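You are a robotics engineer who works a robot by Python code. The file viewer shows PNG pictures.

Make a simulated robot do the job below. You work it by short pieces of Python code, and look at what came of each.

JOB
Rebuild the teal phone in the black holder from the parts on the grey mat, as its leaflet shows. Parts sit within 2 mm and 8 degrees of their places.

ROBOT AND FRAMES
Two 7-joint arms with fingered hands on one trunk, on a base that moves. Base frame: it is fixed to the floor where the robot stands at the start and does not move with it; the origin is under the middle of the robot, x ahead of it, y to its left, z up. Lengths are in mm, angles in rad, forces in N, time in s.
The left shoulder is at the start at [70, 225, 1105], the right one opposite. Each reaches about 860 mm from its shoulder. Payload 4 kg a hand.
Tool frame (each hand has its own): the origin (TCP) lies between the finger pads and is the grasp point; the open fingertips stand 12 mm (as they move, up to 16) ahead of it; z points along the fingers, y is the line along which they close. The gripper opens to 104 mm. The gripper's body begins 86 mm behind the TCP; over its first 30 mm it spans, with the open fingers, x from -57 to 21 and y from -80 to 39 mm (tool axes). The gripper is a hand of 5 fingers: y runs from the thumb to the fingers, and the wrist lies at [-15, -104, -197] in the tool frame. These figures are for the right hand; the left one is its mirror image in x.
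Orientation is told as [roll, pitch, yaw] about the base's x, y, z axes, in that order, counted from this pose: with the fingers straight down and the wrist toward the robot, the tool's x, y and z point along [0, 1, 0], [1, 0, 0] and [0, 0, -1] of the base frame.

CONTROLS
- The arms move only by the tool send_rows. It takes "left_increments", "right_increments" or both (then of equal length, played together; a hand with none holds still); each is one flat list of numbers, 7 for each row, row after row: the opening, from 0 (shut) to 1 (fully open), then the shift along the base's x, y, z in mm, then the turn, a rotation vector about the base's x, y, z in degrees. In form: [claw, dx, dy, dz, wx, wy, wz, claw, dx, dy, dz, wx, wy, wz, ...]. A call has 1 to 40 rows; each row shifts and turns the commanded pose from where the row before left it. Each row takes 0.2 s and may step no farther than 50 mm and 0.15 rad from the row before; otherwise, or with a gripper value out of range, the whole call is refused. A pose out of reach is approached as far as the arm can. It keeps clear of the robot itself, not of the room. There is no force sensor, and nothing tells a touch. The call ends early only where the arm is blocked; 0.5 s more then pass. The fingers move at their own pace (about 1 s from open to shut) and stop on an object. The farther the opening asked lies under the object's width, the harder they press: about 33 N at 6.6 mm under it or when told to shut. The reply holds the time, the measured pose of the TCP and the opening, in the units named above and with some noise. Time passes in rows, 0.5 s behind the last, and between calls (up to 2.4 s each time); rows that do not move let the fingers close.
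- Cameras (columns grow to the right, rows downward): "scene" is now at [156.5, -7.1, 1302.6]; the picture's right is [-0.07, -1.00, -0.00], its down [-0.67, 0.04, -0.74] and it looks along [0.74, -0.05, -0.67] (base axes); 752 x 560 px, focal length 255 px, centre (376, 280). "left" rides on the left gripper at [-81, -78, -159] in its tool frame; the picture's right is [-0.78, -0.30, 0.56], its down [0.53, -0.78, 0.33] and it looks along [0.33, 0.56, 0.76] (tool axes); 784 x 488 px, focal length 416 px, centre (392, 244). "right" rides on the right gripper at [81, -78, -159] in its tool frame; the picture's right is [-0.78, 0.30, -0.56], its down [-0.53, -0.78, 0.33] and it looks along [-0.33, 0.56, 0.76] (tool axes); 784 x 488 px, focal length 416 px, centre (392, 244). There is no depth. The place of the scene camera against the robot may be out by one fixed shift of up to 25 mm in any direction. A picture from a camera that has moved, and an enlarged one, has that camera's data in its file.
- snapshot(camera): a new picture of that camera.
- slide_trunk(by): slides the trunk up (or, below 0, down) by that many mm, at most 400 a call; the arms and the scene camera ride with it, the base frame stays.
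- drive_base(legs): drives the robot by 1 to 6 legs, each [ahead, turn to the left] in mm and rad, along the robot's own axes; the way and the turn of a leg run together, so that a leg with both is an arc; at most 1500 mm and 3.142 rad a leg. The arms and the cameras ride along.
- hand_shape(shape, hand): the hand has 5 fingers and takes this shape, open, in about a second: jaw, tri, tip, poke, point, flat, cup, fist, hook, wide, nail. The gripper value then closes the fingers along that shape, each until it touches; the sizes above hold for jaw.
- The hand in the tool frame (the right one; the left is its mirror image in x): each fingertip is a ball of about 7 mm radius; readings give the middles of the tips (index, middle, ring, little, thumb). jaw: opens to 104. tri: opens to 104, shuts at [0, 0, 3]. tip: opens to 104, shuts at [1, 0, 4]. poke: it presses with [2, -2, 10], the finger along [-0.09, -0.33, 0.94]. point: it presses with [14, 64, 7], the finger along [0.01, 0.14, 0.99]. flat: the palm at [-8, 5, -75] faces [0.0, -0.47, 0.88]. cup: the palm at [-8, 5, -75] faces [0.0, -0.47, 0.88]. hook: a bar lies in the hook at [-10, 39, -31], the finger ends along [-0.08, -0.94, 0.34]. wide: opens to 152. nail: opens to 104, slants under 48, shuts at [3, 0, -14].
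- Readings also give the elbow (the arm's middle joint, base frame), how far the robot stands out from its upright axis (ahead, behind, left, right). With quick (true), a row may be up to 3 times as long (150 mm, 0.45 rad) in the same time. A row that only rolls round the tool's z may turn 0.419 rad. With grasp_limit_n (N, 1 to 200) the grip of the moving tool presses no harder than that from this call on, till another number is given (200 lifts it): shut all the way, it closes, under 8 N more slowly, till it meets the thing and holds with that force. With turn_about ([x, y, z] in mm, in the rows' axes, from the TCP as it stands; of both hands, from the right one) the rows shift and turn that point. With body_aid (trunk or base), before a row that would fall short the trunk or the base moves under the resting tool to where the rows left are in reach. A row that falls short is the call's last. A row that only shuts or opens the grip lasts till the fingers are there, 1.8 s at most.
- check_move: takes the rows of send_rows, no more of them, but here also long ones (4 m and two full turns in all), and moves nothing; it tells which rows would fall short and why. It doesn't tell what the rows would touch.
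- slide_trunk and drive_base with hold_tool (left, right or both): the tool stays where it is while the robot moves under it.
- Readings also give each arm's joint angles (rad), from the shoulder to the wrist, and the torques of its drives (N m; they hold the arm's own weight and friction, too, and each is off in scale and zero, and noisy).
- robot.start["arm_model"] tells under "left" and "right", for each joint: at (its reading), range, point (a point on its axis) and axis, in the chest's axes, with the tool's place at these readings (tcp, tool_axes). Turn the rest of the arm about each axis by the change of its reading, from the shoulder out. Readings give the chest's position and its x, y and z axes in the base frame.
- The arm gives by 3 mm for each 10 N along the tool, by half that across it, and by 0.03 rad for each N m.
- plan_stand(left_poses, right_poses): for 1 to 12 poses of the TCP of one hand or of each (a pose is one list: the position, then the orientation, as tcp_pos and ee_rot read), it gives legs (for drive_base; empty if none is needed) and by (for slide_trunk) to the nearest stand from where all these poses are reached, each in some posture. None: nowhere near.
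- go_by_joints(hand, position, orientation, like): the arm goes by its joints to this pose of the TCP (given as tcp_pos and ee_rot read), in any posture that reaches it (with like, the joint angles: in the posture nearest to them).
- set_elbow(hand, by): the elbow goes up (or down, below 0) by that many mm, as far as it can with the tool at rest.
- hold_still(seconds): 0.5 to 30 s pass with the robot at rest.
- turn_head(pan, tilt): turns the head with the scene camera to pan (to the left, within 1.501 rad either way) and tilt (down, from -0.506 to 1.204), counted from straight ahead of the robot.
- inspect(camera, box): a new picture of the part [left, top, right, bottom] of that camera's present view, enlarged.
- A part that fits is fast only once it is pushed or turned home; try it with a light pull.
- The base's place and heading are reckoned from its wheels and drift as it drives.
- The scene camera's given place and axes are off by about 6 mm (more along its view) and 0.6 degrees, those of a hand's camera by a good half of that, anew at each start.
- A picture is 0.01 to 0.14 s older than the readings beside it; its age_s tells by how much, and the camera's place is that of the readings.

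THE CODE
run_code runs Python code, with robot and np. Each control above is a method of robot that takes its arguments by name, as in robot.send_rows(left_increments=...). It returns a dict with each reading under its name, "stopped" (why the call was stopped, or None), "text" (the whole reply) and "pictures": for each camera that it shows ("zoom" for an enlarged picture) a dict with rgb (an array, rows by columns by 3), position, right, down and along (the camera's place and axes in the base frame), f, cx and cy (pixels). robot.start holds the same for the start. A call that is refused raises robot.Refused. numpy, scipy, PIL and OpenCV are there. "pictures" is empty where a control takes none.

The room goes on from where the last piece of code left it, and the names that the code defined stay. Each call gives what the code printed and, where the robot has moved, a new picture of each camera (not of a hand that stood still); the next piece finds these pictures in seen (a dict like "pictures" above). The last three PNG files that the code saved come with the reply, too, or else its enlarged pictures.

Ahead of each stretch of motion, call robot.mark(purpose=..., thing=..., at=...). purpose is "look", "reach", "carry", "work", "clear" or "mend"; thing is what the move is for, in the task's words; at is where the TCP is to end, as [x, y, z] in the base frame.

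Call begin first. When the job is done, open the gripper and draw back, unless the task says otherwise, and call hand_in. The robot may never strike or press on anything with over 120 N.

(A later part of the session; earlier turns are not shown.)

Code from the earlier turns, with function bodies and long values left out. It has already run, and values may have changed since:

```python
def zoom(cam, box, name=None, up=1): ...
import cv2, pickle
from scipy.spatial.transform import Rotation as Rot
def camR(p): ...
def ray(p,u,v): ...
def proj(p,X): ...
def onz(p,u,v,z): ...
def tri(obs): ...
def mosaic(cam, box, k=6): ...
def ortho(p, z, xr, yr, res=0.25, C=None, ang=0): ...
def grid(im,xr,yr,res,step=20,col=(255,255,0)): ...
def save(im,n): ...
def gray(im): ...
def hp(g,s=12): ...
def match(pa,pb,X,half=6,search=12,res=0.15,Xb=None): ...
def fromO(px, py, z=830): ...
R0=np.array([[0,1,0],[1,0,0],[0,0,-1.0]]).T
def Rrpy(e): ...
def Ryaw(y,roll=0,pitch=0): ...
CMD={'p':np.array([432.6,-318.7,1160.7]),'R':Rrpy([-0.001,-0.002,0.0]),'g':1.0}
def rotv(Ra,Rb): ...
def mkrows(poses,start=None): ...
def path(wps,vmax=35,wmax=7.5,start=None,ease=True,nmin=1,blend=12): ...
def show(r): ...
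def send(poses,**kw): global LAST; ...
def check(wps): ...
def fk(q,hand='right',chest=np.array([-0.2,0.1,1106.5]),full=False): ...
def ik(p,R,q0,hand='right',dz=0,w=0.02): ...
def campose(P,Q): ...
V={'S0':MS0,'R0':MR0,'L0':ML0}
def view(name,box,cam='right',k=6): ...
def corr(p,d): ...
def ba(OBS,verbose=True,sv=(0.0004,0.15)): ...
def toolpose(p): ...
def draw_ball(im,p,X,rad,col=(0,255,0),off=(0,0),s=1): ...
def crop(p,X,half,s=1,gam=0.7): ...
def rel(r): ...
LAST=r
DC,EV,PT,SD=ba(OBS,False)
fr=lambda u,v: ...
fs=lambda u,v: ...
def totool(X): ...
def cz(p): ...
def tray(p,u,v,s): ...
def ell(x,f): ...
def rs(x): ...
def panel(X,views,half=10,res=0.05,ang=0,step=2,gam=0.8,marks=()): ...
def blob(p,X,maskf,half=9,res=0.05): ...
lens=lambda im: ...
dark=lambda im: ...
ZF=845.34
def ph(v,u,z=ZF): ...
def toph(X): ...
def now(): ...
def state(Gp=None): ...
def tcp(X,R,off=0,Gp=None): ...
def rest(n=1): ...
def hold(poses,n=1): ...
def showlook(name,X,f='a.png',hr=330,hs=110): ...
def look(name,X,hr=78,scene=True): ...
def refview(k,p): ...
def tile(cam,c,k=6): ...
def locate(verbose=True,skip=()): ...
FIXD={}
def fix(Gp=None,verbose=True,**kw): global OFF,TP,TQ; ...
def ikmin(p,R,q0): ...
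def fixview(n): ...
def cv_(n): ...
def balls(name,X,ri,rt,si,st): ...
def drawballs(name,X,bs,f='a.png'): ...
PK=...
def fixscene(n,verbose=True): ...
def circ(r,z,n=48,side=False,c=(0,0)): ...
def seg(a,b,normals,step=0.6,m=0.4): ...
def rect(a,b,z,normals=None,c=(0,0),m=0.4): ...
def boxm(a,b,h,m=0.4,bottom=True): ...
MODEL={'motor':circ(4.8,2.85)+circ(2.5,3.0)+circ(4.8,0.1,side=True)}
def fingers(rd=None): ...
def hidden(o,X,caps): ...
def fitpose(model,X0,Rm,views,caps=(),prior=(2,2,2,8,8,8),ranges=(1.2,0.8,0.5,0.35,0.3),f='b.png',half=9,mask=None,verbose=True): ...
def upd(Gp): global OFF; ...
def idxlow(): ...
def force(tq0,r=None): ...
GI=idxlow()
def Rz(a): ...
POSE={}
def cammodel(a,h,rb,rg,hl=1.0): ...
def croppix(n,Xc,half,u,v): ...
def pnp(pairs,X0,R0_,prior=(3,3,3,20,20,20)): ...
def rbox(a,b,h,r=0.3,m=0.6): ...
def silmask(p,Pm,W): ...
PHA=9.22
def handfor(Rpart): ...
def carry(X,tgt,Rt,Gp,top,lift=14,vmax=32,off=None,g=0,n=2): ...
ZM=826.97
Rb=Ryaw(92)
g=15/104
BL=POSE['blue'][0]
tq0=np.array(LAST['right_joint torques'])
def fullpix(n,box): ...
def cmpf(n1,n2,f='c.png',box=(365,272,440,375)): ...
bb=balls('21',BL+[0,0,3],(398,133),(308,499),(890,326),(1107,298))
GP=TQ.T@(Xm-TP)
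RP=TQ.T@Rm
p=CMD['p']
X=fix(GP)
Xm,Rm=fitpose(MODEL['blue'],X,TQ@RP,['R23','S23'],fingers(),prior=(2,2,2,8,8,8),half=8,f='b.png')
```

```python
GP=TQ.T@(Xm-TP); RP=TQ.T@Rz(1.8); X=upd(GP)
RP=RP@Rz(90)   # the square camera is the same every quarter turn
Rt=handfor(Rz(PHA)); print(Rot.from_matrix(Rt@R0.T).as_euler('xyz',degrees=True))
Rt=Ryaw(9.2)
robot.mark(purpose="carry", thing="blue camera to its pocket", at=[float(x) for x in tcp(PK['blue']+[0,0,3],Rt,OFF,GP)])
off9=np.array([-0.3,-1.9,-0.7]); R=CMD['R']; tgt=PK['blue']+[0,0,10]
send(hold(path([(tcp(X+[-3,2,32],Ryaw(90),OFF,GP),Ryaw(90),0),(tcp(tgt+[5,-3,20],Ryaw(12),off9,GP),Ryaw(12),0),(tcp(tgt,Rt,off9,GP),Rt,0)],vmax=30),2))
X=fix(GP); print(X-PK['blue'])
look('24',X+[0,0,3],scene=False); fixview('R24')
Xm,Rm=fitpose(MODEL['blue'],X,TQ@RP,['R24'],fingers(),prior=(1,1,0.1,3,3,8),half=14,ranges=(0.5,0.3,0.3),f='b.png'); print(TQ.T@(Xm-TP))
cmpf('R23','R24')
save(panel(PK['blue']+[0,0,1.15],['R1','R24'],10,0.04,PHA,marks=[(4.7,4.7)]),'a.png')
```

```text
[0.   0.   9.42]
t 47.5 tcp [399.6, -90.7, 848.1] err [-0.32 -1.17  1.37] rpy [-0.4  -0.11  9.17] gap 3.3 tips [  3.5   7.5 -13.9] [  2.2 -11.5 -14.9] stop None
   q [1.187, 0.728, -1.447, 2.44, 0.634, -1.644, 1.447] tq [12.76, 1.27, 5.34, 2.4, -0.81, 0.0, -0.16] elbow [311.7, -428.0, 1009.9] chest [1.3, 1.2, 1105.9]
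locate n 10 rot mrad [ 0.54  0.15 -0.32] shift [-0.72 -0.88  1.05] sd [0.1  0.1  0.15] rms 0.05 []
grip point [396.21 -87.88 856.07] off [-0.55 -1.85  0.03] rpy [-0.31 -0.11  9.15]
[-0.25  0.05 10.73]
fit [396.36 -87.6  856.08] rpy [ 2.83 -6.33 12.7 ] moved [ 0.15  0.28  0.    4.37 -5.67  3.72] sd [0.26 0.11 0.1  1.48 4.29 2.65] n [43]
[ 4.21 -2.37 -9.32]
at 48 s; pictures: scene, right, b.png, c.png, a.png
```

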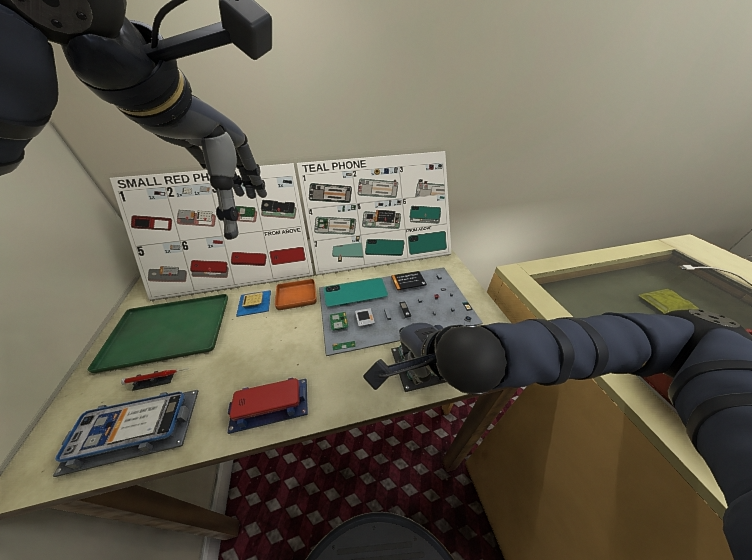

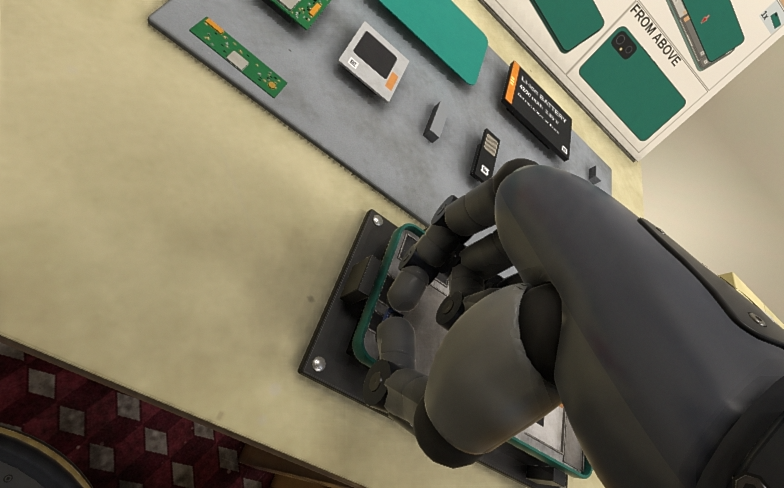

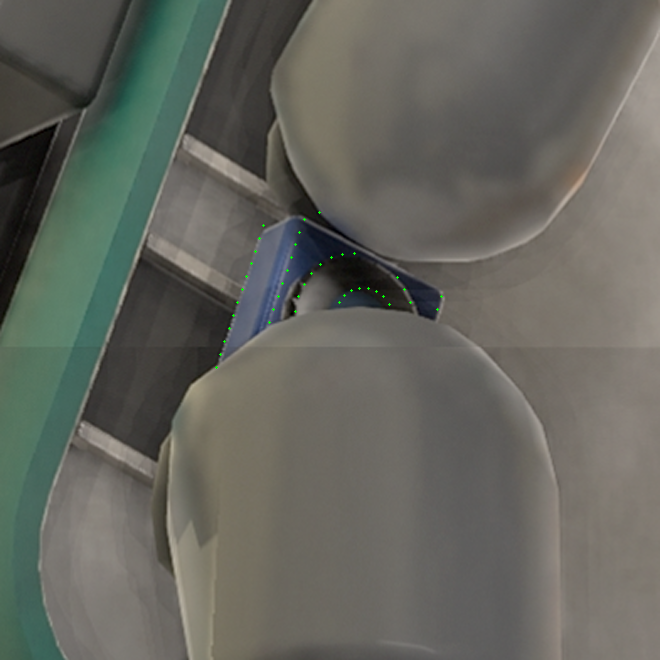

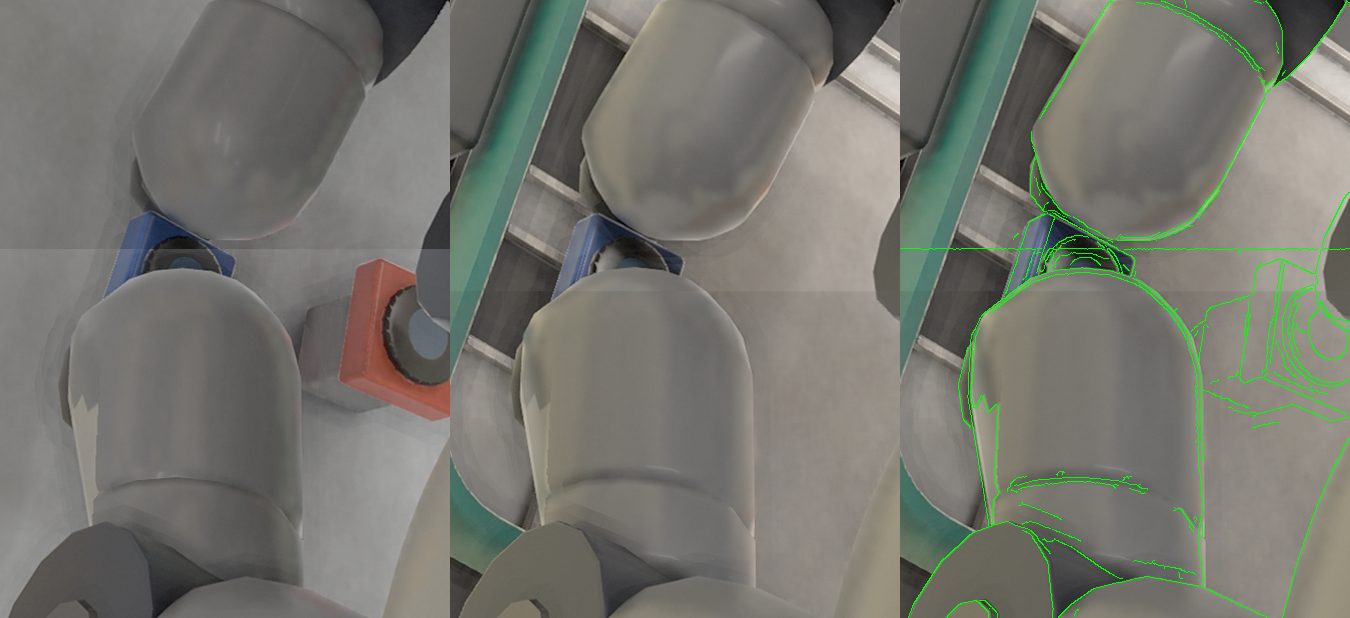

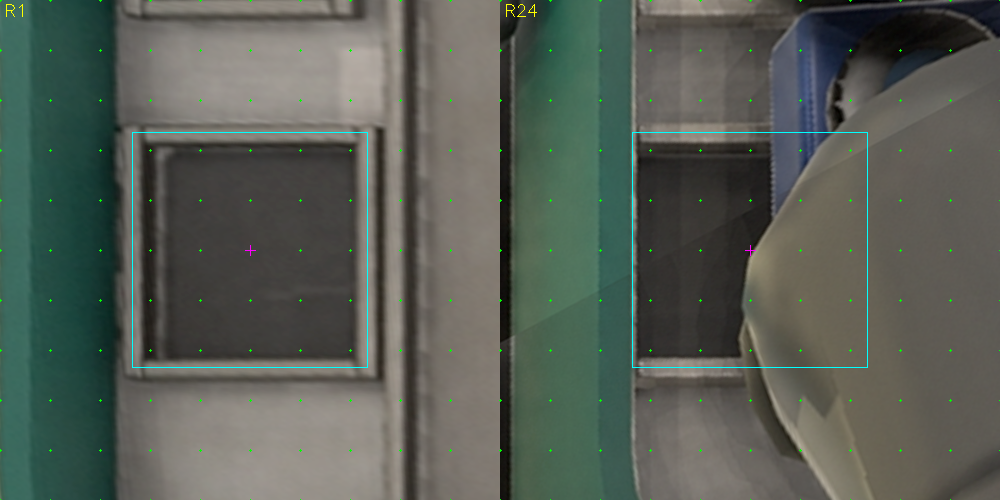

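```python
GP=np.array([4.08,-2.56,-9.31]); X=upd(GP)
tgt=PK['blue']+[0.2,0,3.0]
send(hold(path([(tcp(tgt+[0,0,4],Rt,OFF,GP),Rt,0),(tcp(tgt,Rt,OFF,GP),Rt,0)],vmax=4,blend=1),2),grasp_limit_n=2.5)
X=fix(GP); print(X-PK['blue'])
look('25',X+[0,0,3],scene=False); fixview('R25')
Xm,Rm=fitpose(MODEL['blue'],X,TQ@RP,['R25'],fingers(),prior=(1,1,0.1,3,3,8),half=14,ranges=(0.5,0.3,0.3),f='b.png'); print(TQ.T@(Xm-TP),Xm-PK['blue'])
cmpf('R24','R25')
save(panel(np.r_[PK['blue'][:2],X[2]+3],['R25'],8,0.025,PHA,step=1,marks=[(3.8,3.8)]),'a.png')
```

```text
t 48.8 tcp [401.2, -91.2, 839.6] err [ 0.81 -1.5   0.6 ] rpy [-0.4  -0.11  9.28] gap 3.3 tips [  3.5   7.5 -13.9] [  2.2 -11.5 -14.9] stop None
   q [1.171, 0.731, -1.461, 2.431, 0.607, -1.63, 1.445] tq [12.02, 1.0, 4.98, 2.85, -0.77, -0.06, -0.12] elbow [310.5, -431.7, 1005.8] chest [1.1, 1.0, 1105.9]
locate n 10 rot mrad [-0.74  1.8   2.36] shift [ 0.29 -0.91 -0.33] sd [0.1  0.1  0.15] rms 0.05 []
grip point [396.89 -88.02 848.56] off [-0.32 -1.94  0.26] rpy [-0.3  -0.13  9.21]
[ 0.43 -0.09  3.22]
fit [396.67 -87.69 848.56] rpy [ 1.95 -0.92 12.56] moved [-0.22  0.33 -0.    2.47 -0.51  3.37] sd [0.16 0.1  0.1  1.45 2.58 1.93] n [45]
[ 4.44 -2.72 -9.31] [0.21 0.24 3.22]
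at 49 s; pictures: scene, right, b.png, c.png, a.png
```

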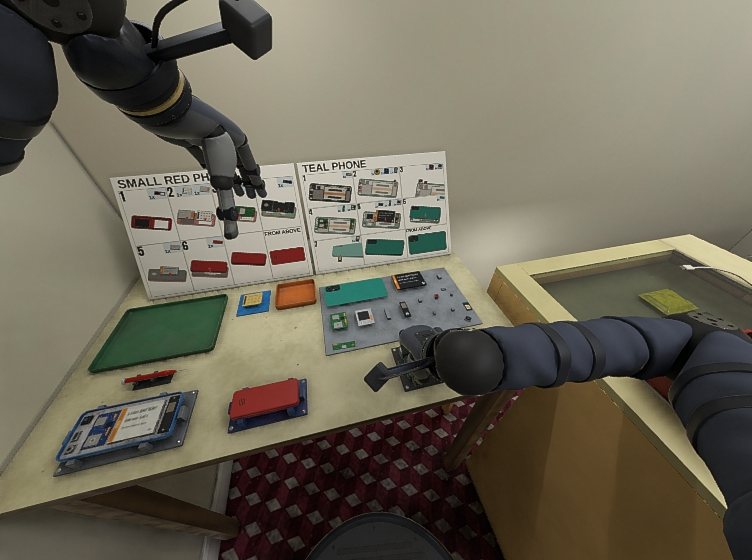

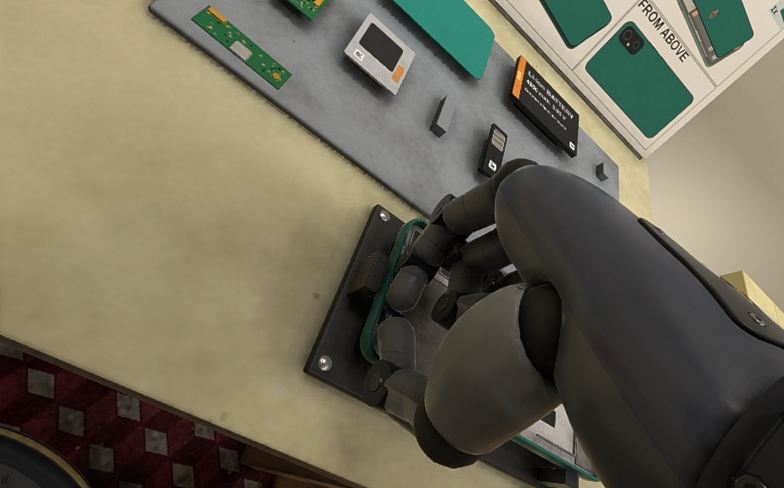

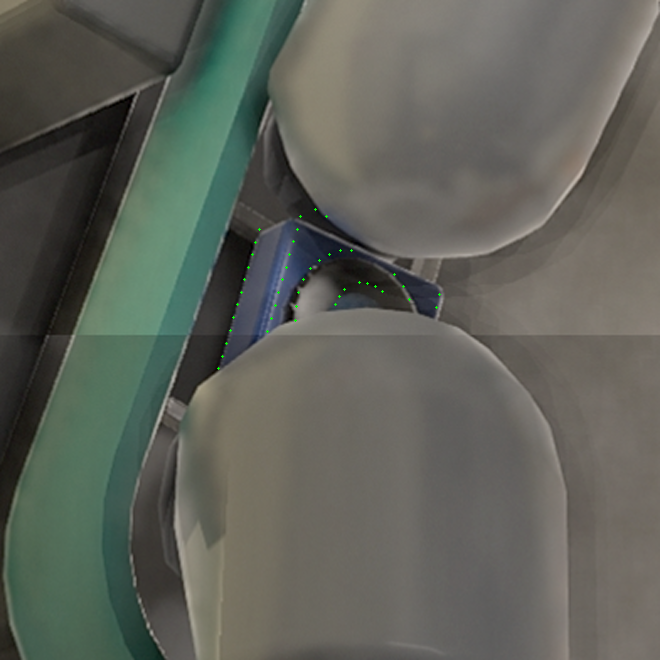

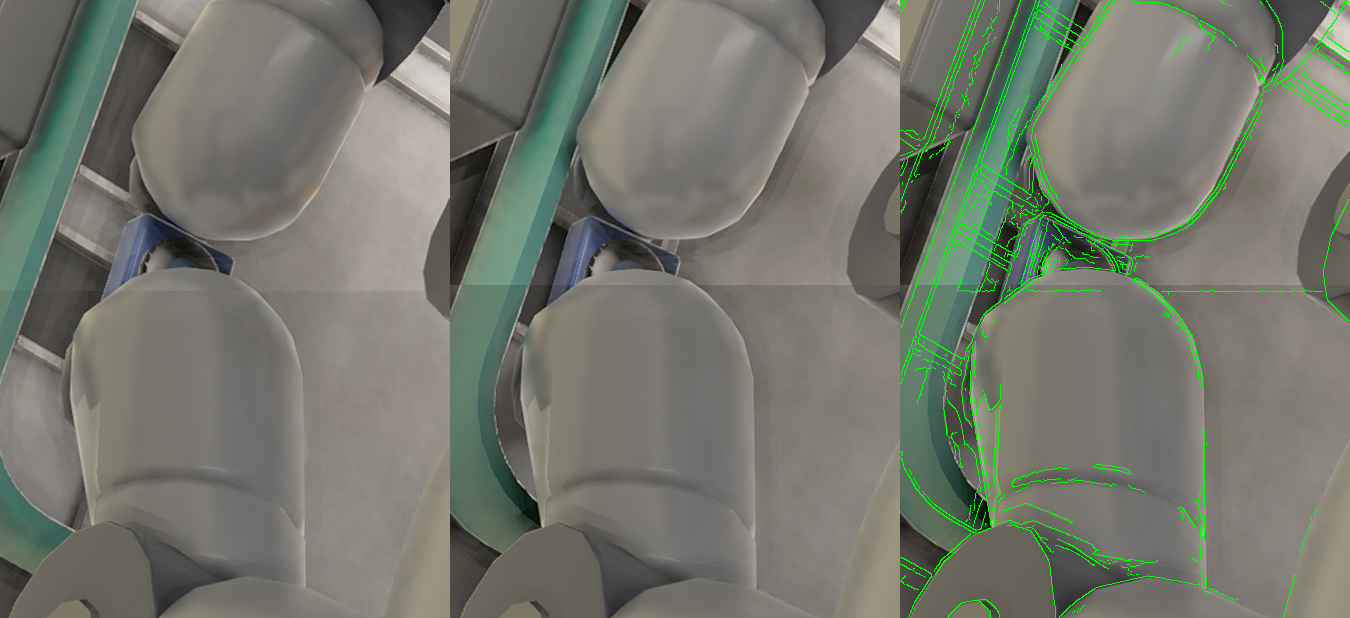

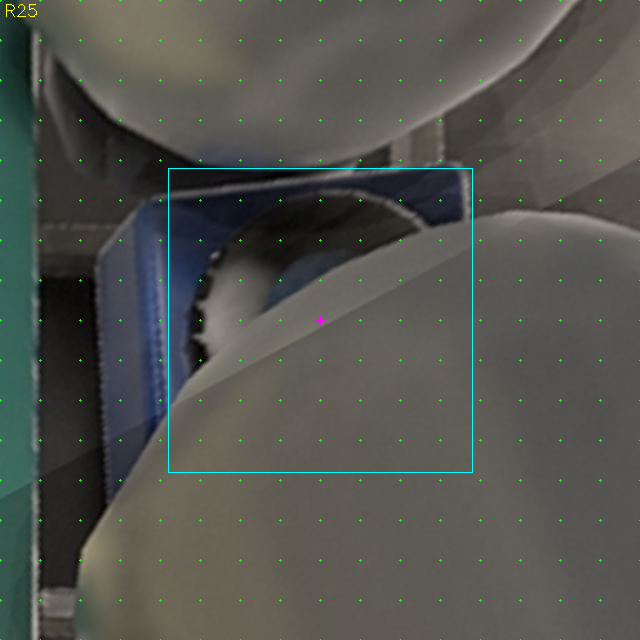

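```python
ev=np.array([np.cos(np.radians(PHA)),np.sin(np.radians(PHA)),0]); eu=np.array([-ev[1],ev[0],0]); ez=np.array([0,0,1.])
p=CMD['p']+0.5*ev+[0,0,-0.4]
send([(p,Rt,0)]*2+[(p,Rt,10/104)]*2)
X=fix(GP); print(X-PK['blue'])
look('26',X+[0,0,3],scene=False); fixview('R26')
Xm,Rm=fitpose(MODEL['blue'],PK['blue']+[0,0,1.2],Rz(PHA),['R26'],fingers(),prior=(1,1,0.1,3,3,8),half=14,ranges=(0.8,0.5,0.3,0.3),f='b.png'); print(Xm-PK['blue'])
save(panel(PK['blue']+[0,0,4.2],['R26'],8,0.025,PHA,step=1,marks=[(3.8,3.8)]),'a.png')
```

```text
t 50.3 tcp [401.2, -91.2, 839.5] err [ 0.32 -1.58  0.9 ] rpy [-0.4  -0.11  9.28] gap 9.8 tips [  4.   10.9 -13.6] [  2.6 -13.4 -14.3] stop None
   q [1.171, 0.731, -1.459, 2.431, 0.609, -1.63, 1.443] tq [12.12, 0.28, 4.68, 3.0, -0.75, -0.06, -0.13] elbow [308.2, -433.4, 1008.8] chest [1.2, 1.0, 1105.9]
locate n 11 rot mrad [-1.07  1.99  2.34] shift [ 0.3  -0.81 -0.36] sd [0.07 0.08 0.07] rms 0.05 []
grip point [396.99 -87.98 848.5 ] off [-0.71 -1.98  0.6 ] rpy [-0.33 -0.07  9.2 ]
[ 0.53 -0.04  3.16]
fit [396.68 -87.71 846.55] rpy [ 0.71 -1.2  13.84] moved [ 0.22  0.22  0.01  0.94 -1.03  4.63] sd [0.09 0.08 0.1  1.04 1.5  1.04] n [74]
[0.22 0.22 1.21]
at 50 s; pictures: scene, right, b.png, a.png
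```

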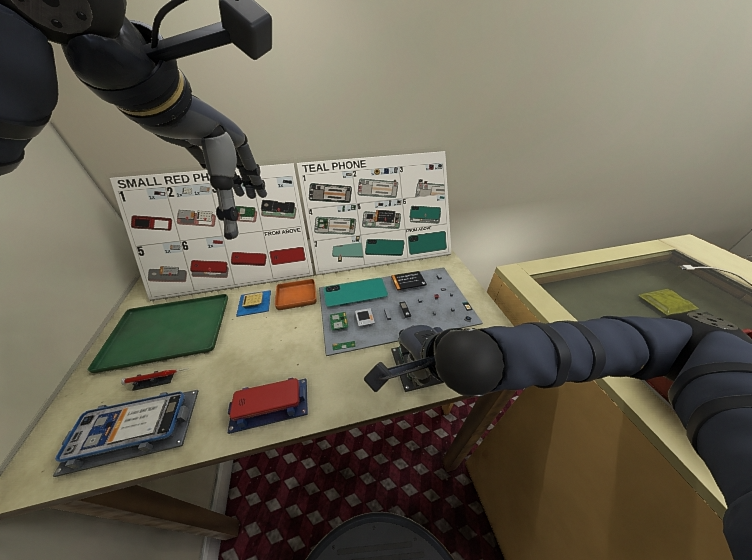

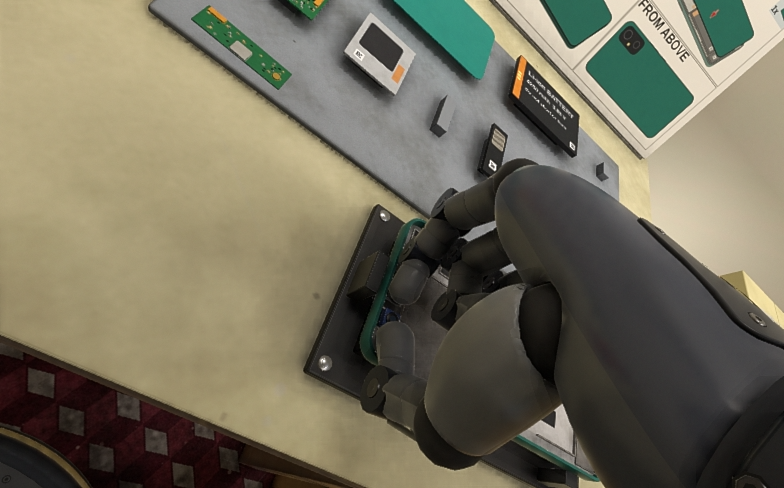

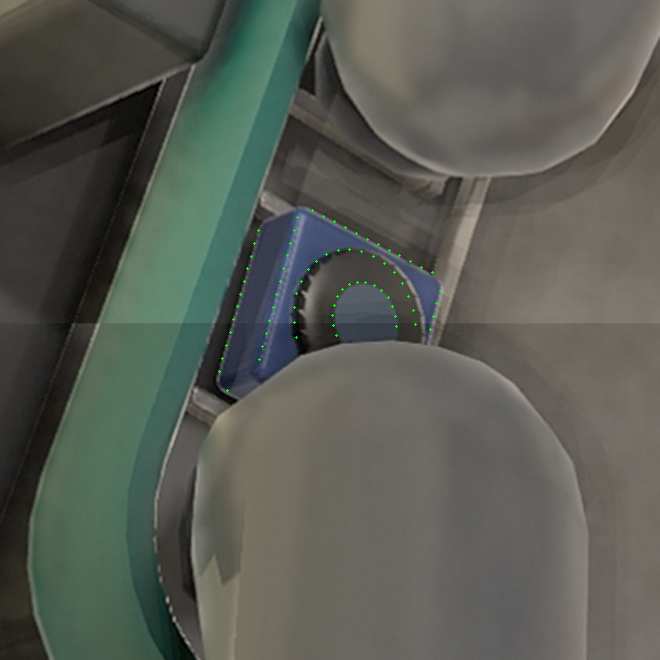

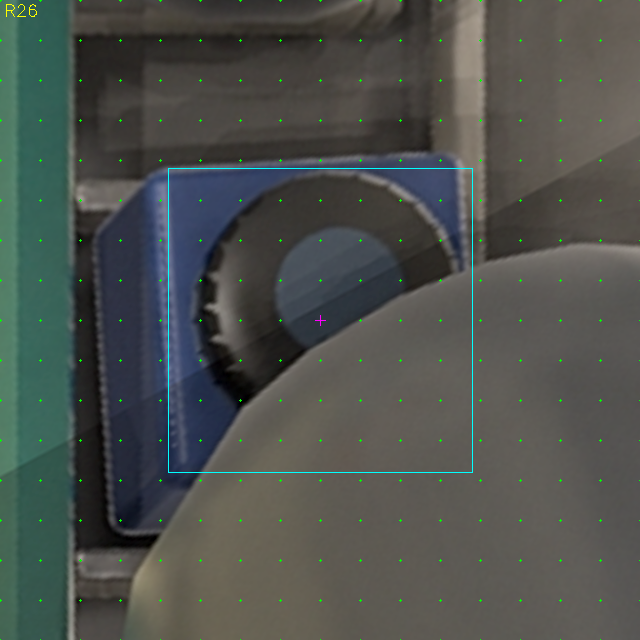

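```python
def gi(gap): return np.array([4.1,gap/2+6.0,-9.0])
def press(top,R,gap,over=2.5,rise=3.2,up=None,thing='',lim=30,Gp=None):
    """press the point top (its home height) with the index tip; the fingers open to gap on the way"""
    global GI
    GI=gi(gap) if Gp is None else Gp; X=upd(GI); g=gap/104; zr=max(top[2]+rise,X[2]) if up is None else up
    tq0=np.array(LAST['right_joint torques']); R1=CMD['R']
    robot.mark(purpose="work", thing="press home: "+thing, at=[float(x) for x in tcp(top,R,OFF,GI)])
    ps=path([(tcp(np.r_[X[:2],zr+0.5],R1,OFF,GI),R1,CMD['g']),(tcp(np.r_[top[:2],zr+0.5],R,OFF,GI),R,g),(tcp(top+[0,0,2.2],R,OFF,GI),R,g)],vmax=8,blend=1.5)
    ps+=[(tcp(top+[0,0,z],R,OFF,GI),R,g) for z in(0.6,-over/2,-over)]
    send(ps,grasp_limit_n=lim); X=fix(GI); print('tip vs top',X-top,'force',force(tq0)); return X
top=np.r_[PK['blue'][:2]+0.2*ev[:2]-0.3*eu[:2],ZF+4.0]
X=press(top,Rt,17,thing='blue camera')
look('27',top,scene=False); fixview('R27')
im,_=crop(cv_('R27'),top,330,1.5); save(im,'a.png')
```

```text
t 52.3 tcp [384.1, -93.9, 839.0] err [ 0.34 -1.32  1.78] rpy [ 0.06 -0.17  9.17] gap 16.9 tips [  2.9  14.9 -14. ] [  2.4 -16.6 -14.4] stop None
   q [1.159, 0.742, -1.478, 2.484, 0.583, -1.653, 1.478] tq [9.81, 1.25, 2.69, 2.45, 0.1, -0.01, -0.25] elbow [305.4, -434.9, 1004.6] chest [-0.0, -0.6, 1107.2]
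locate n 8 rot mrad [-1.05  0.6   0.95] shift [0.11 0.64 0.62] sd [0.15 0.14 0.2 ] rms 0.04 []
grip point [397.38 -88.2  848.52] off [-0.03 -1.99  2.3 ] rpy [ 0.01 -0.2   9.16]
tip vs top [ 0.68 -0.01 -0.82] force [ 0.77 -0.39  6.51]
at 53 s; pictures: scene, right, a.png
```

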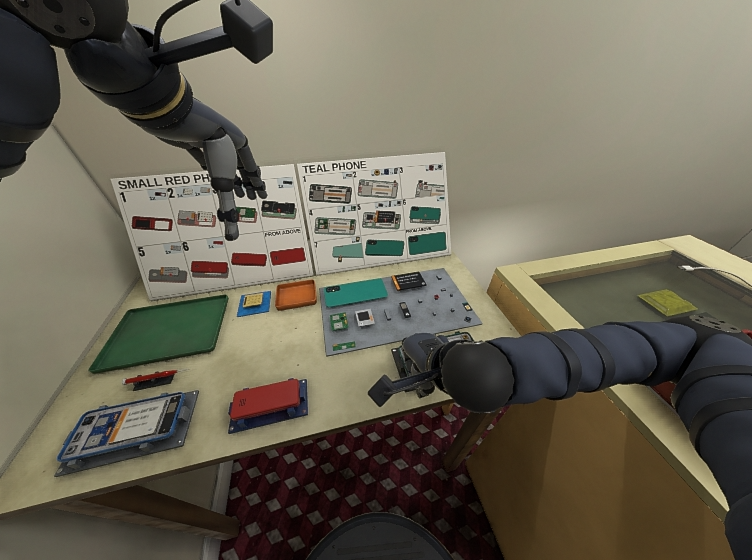

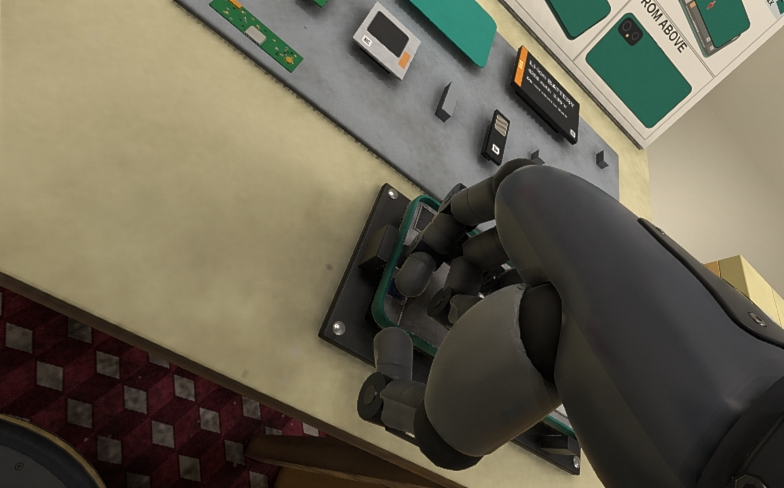

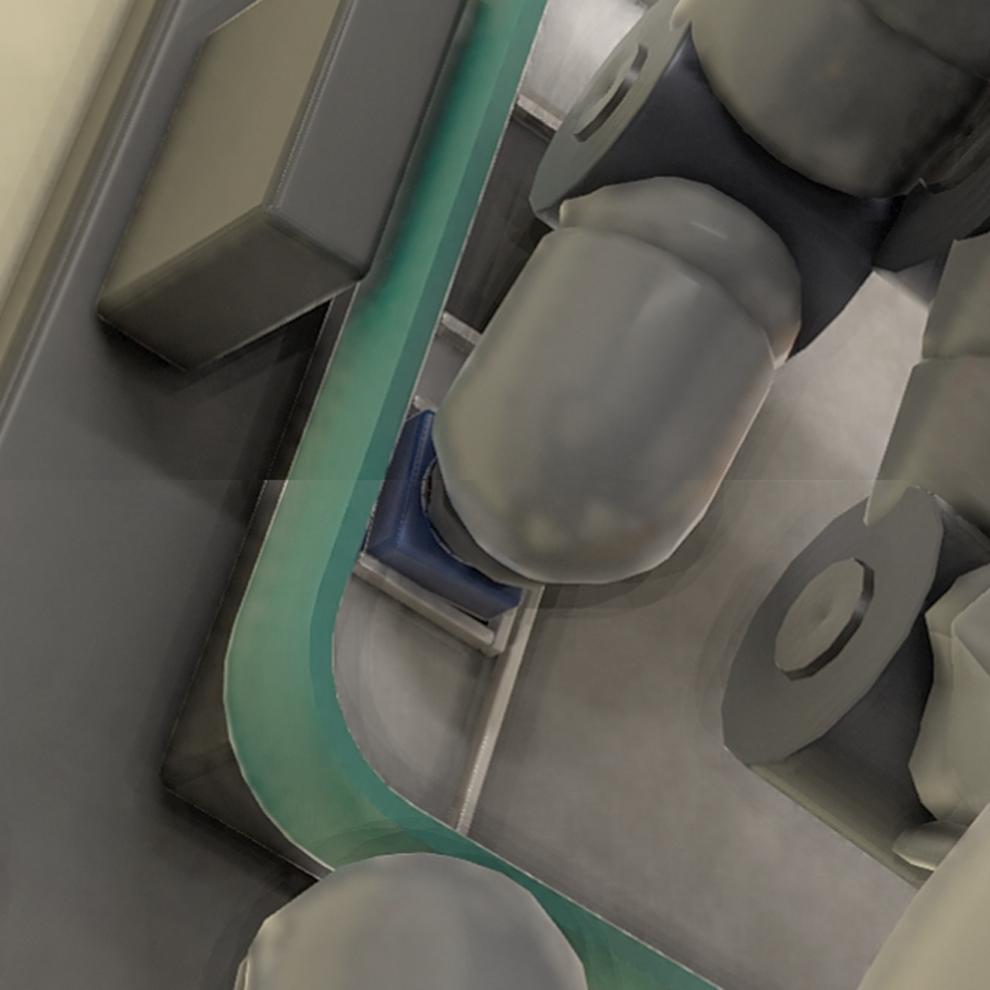

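```python
def rrect(a,b,z,r=1.0):
    return rect(a/2,b/2,z,m=r+0.2)
MODEL['ear']=boxm(12.7,6.7,2.55,m=0.9)+rrect(10.1,4.7,2.6,1.2)
EA=np.array([628.5,-218.3,ZM]); 
POSE['ear']=fitpose(MODEL['ear'],EA,Rz(95),['R0','R1','S19'],prior=(1,1,.01,.1,.1,5),f='a.png',half=9); EA=POSE['ear'][0]
ye=Rot.from_matrix(POSE['ear'][1]).as_euler('xyz',degrees=True)[2]; Re=Ryaw(ye+0.2); off99=np.array([0.3,0.6,-0.3])
G=np.array([3.9,-1.8,-9.0])
X=upd(G); R=CMD['R']; g=20/104
robot.mark(purpose="reach", thing="earpiece (step 2)", at=[float(x) for x in tcp(EA,Re,off99)])
send(hold(path([(CMD['p']+[0,0,16],R,CMD['g']),(CMD['p']+[10,-6,34],Ryaw(13),g),(tcp(EA+[-10,5,50],Ryaw(91),off99),Ryaw(91),g),(tcp(EA+[0,0,16],Re,off99),Re,g)],vmax=32),2),grasp_limit_n=5)
X=fix(); print(X-EA)
look('28',EA+[0,0,6]); fixview('R28'); fixscene('S28')
save(panel(EA+[0,0,2.6],['R0','R1','R28'],9,0.04,ye-90,step=1,marks=[(3.35,6.35)]),'b.png')
view('S28p',[380,315,502,405],'scene'); fixscene('S28p')
Xm,Rm=fitpose(rect(3.82,3.82,3.0,m=0.6)+circ(3.1,3.33,32)+circ(1.62,4,24),PK['blue'],Rz(PHA),['S28p'],prior=(0.15,0.15,2,.1,.1,8),half=9,f='c.png'); print(Xm-PK['blue'])
```

```text
fit [ 628.84 -218.79  826.97] rpy [-0.04  0.01 97.94] moved [ 0.34 -0.49  0.   -0.01 -0.04  2.94] sd [0.02 0.04 0.01 0.1  0.12 0.38] n [131, 131, 140]
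t 56.8 tcp [631.8, -216.8, 833.6] err [-0.35  0.25 -0.67] rpy [ 0.29 -0.17 98.15] gap 19.8 tips [  1.6  16.3 -12.9] [  1.5 -18.2 -15.3] stop None
   q [1.339, 0.531, -1.286, 0.799, 1.962, -1.494, -1.503] tq [20.79, 1.39, 4.37, 2.63, 0.49, -0.02, -0.09] elbow [359.1, -373.5, 1044.4] chest [1.5, -0.3, 1104.4]
locate n 7 rot mrad [0.04 1.11 0.8 ] shift [-0.41  1.64 -0.13] sd [0.05 0.08 0.19] rms 0.03 []
grip point [ 629.52 -218.46  842.58] off [ 0.97  0.92 -0.69] rpy [ 0.19 -0.23 98.28]
[ 0.67  0.32 15.61]
scene fix n 8 px before [0.25 0.07] rms after 0.09446238813345775
scene fix n 8 px before [ 0.65 -0.2 ] rms after 0.15703714069481284
fit [396.47 -87.85 845.17] rpy [ 0.   -0.01 12.7 ] moved [ 0.01  0.08 -0.17  0.   -0.01  3.48] sd [0.15 0.07 0.28 0.1  0.1  1.29] n [103]
[ 0.01  0.08 -0.17]
at 57 s; pictures: scene, right, a.png, b.png, c.png
```

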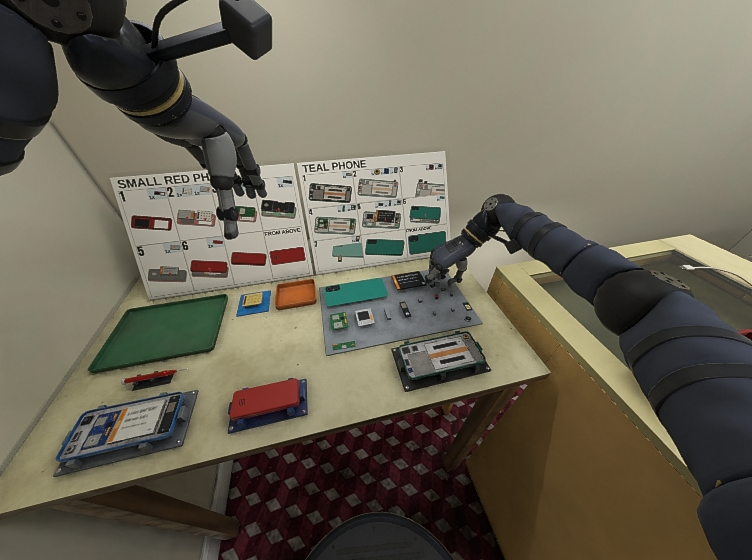

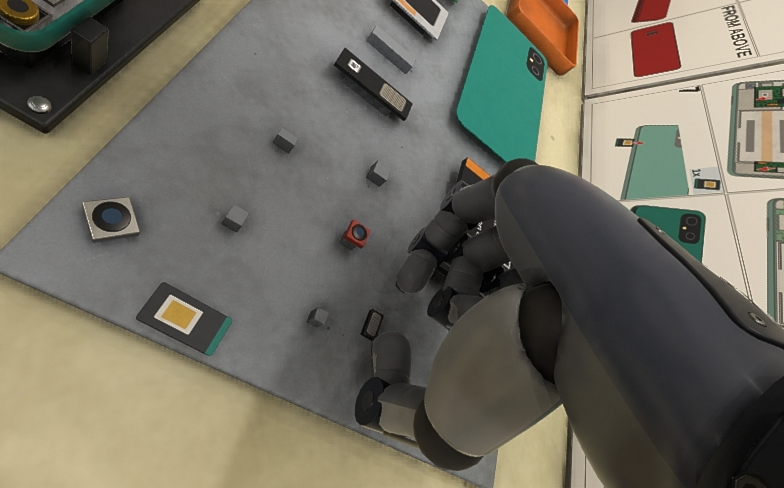

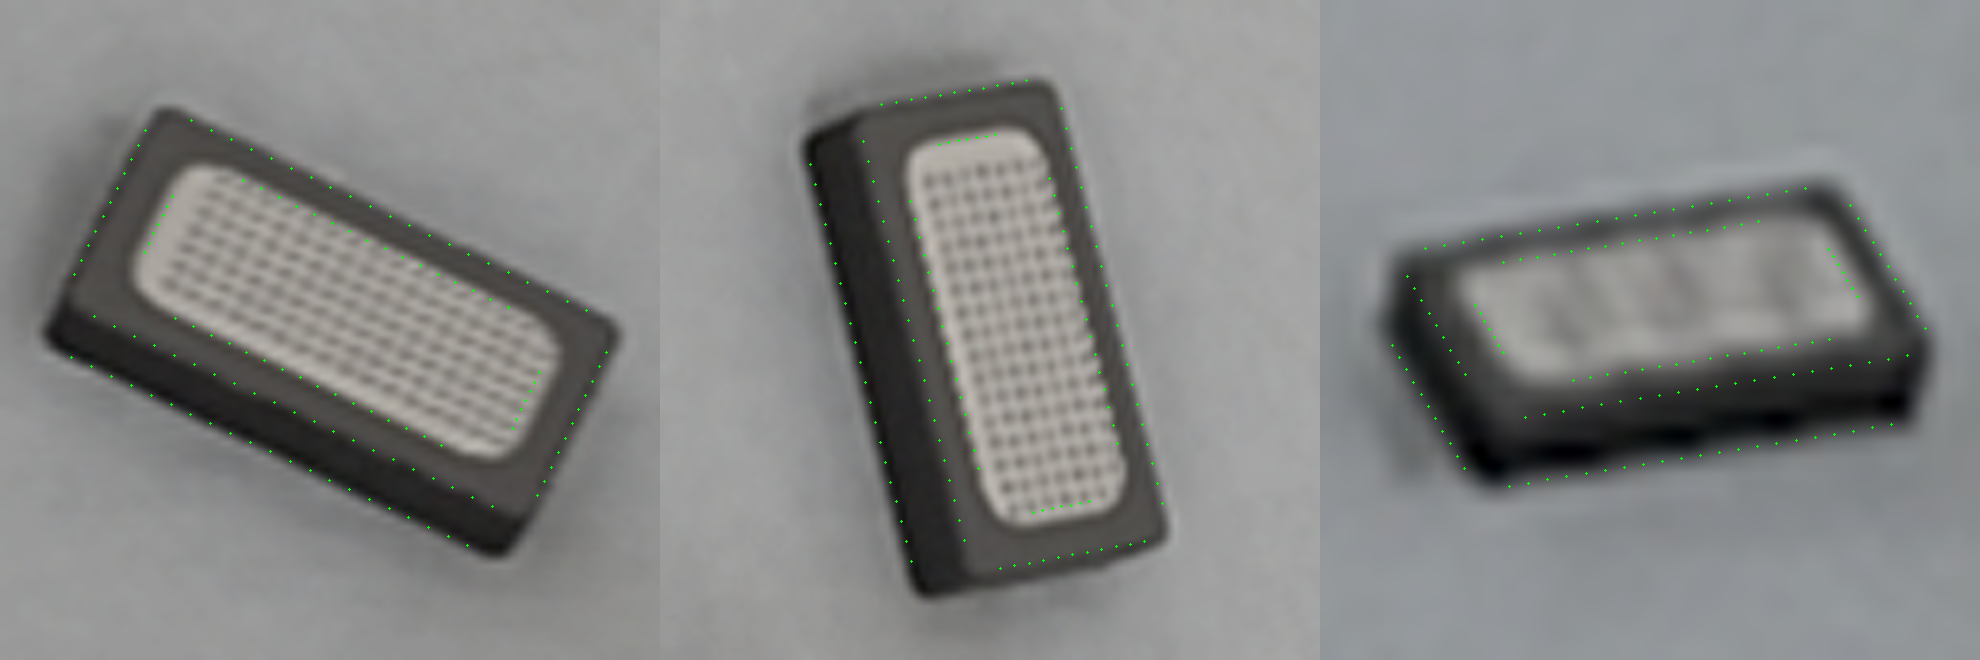

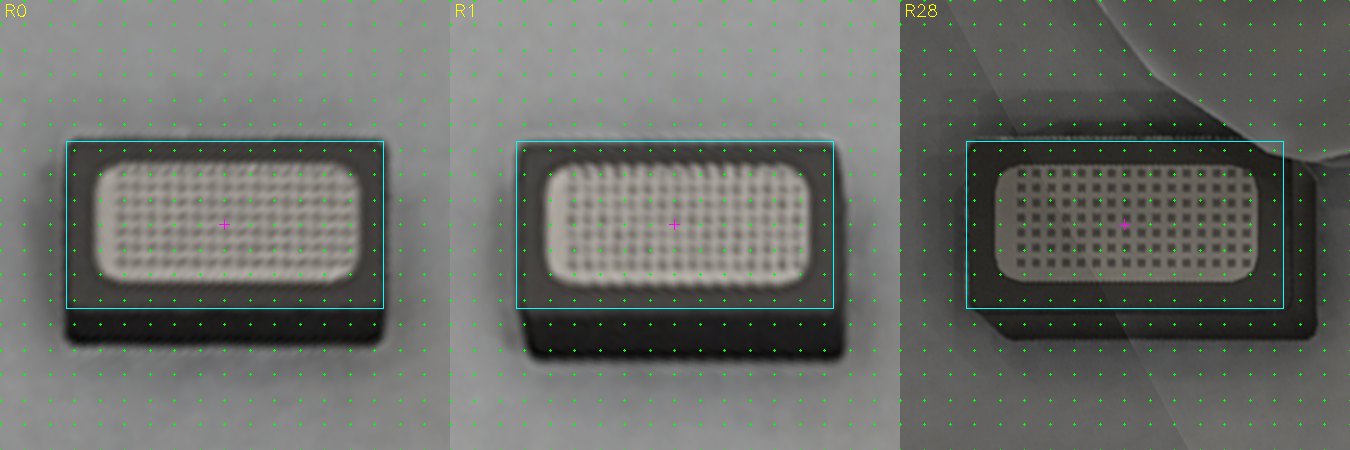

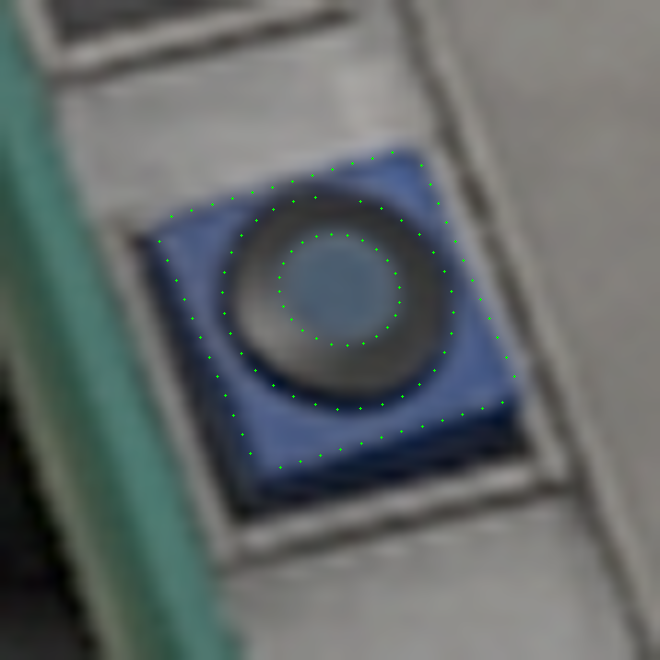

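```python
t=tile('right',(395,100)); t=corr(corr(t,DC['right']),FIXD['d'])
im=panel(PT['spG'],[t],10,0.04,9.2,step=20)
p=zoom('scene',[391,165,401,174]); b=cv2.resize((255*(p['rgb']/255.)**0.7).astype(np.uint8),(671,500))
save(np.hstack([im,b]),'c.png')
EA=POSE['ear'][0]+[0.03,-0.12,0]; tq0=np.array(LAST['right_joint torques'])
OFF=OFF-[0.4,0.2,-0.3]
send(hold(path([(tcp(EA+[0,0,10],Re,OFF),Re,g),(tcp(EA+[0,0,-0.3],Re,OFF),Re,g)],vmax=6,blend=2),1))
X=fix(); print(X-EA, force(tq0))
look('29',EA+[0,0,3]); fixview('R29'); fixscene('S29'); showlook('29',EA+[0,0,3])
```

```text
t 57.9 tcp [633.0, -217.3, 818.2] err [ 1.09 -0.    0.14] rpy [ 0.29 -0.17 98.15] gap 19.9 tips [  2.4  16.5 -14.1] [  1.5 -18.2 -15.3] stop None
   q [1.312, 0.524, -1.283, 0.785, 1.953, -1.478, -1.524] tq [19.01, 0.53, 4.5, 2.26, 0.43, -0.04, -0.22] elbow [356.8, -373.5, 1032.6] chest [1.3, -0.3, 1104.4]
locate n 7 rot mrad [-2.27  1.05  0.76] shift [0.46 0.65 0.63] sd [0.05 0.09 0.18] rms 0.03 []
grip point [ 628.72 -218.69  827.01] off [ 0.42  0.94 -0.05] rpy [ 0.2  -0.21 98.24]
[-0.16  0.22  0.04] [-0.02 -0.82  1.78]
scene fix n 6 px before [0.15 0.03] rms after 0.10507668152366549
at 58 s; pictures: scene, right, c.png, a.png
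```

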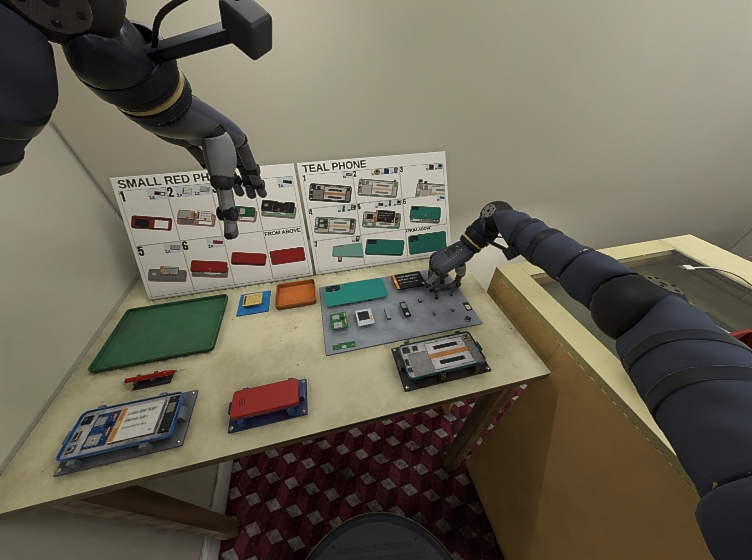

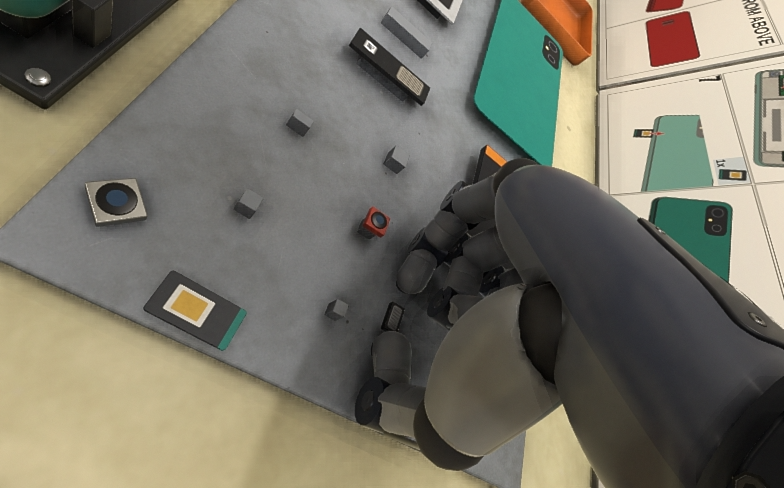

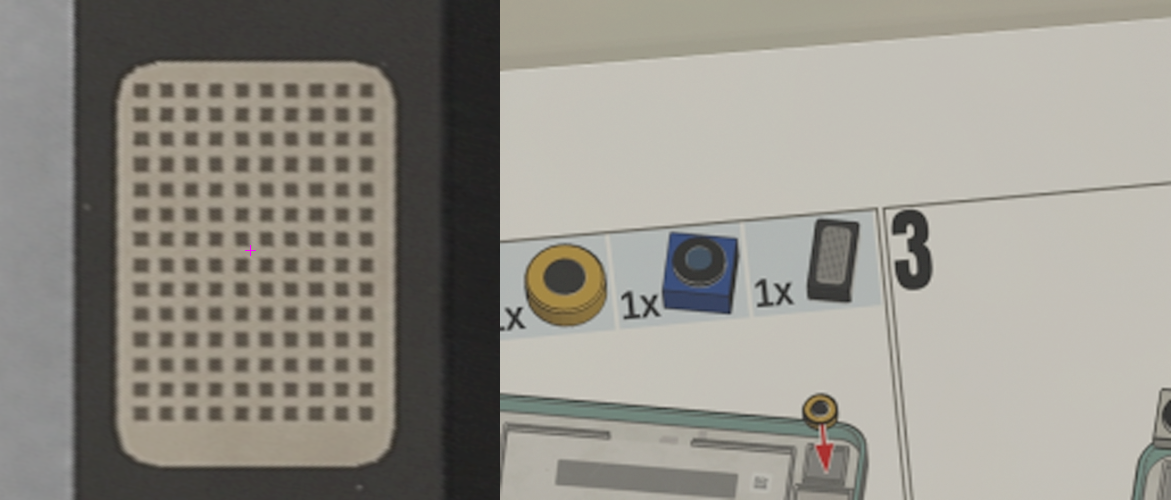

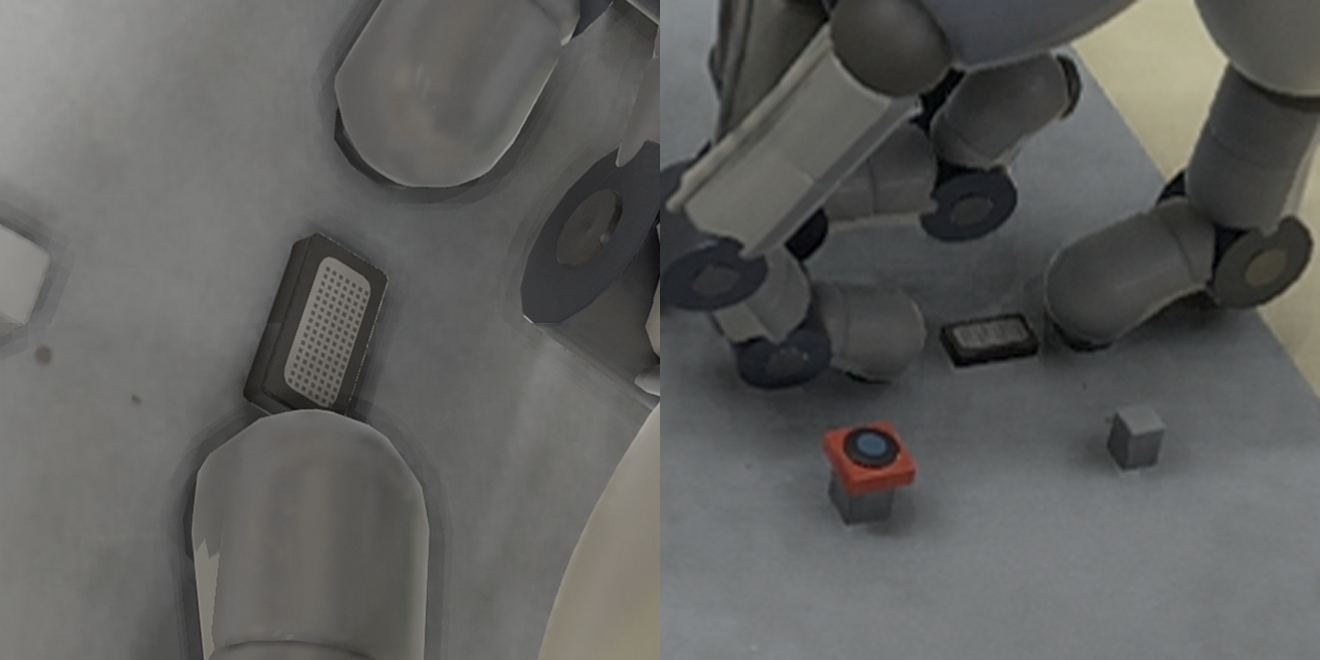

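```python
Rt=Ryaw(189.3)
print(check([(CMD['p']+[0,0,45],Re,0),(tcp(PK['ear']+[0,0,30],Rt),Rt,0),(tcp(PK['ear']+[0,0,3],Rt),Rt,0),(tcp(PK['ear']+[14,2,0],Rt),Rt,0)]))
p=CMD['p']
robot.mark(purpose="carry", thing="earpiece to its pocket", at=[float(x) for x in tcp(PK['ear']+[0,0,4.5],Rt)])
send([(p,Re,0.0)]*2,grasp_limit_n=5)
X=fix(); print(X-EA, force(tq0))
look('30',EA+[0,0,3]); fixview('R30'); fixscene('S30'); showlook('30',EA+[0,0,3])
MODEL['ear']=boxm(12.8,6.75,2.55,m=0.9)+rrect(10.5,4.7,2.6,1.2)
Xm,Rm=fitpose(MODEL['ear'],EA,POSE['ear'][1],['R30','S30'],fingers(),prior=(2,2,1,8,8,8),half=10,f='b.png'); print(Xm-EA,TQ.T@(Xm-TP))
```

```text
every row is in reach
right fingertips at the last pose, as now bent (base frame): [[408.0, -86.0, 850.0], [427.0, -72.0, 884.0], [427.0, -54.0, 892.0], [426.0, -43.0, 898.0], [442.0, -79.0, 851.0]]
t 59.4 tcp [632.9, -217.6, 818.5] err [ 0.99 -0.3   0.44] rpy [ 0.29 -0.17 98.15] gap 7.2 tips [  3.   10.3 -12.9] [  2.5 -13.2 -15. ] stop None
   q [1.314, 0.524, -1.283, 0.785, 1.953, -1.478, -1.524] tq [19.31, 0.9, 4.32, 2.55, 0.43, -0.14, -0.13] elbow [356.8, -373.5, 1032.6] chest [1.2, -0.4, 1104.4]
locate n 7 rot mrad [-2.27  0.92  0.77] shift [0.45 0.71 0.61] sd [0.05 0.09 0.18] rms 0.03 []
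grip point [ 628.63 -218.89  827.26] off [0.33 0.74 0.2 ] rpy [ 0.19 -0.19 98.23]
[-0.24  0.02  0.29] [ 0.53 -0.5   1.39]
scene fix n 7 px before [0.15 0.09] rms after 0.09174251582807465
fit [ 628.17 -219.37  827.14] rpy [ 0.68  0.08 99.59] moved [-0.7  -0.46  0.17 -0.18  0.7   1.65] sd [0.09 0.11 0.16 2.41 1.07 1.57] n [78, 84]
[-0.7  -0.46  0.17] [ 4.42 -2.21 -8.88]
at 59 s; pictures: scene, right, a.png, b.png
```

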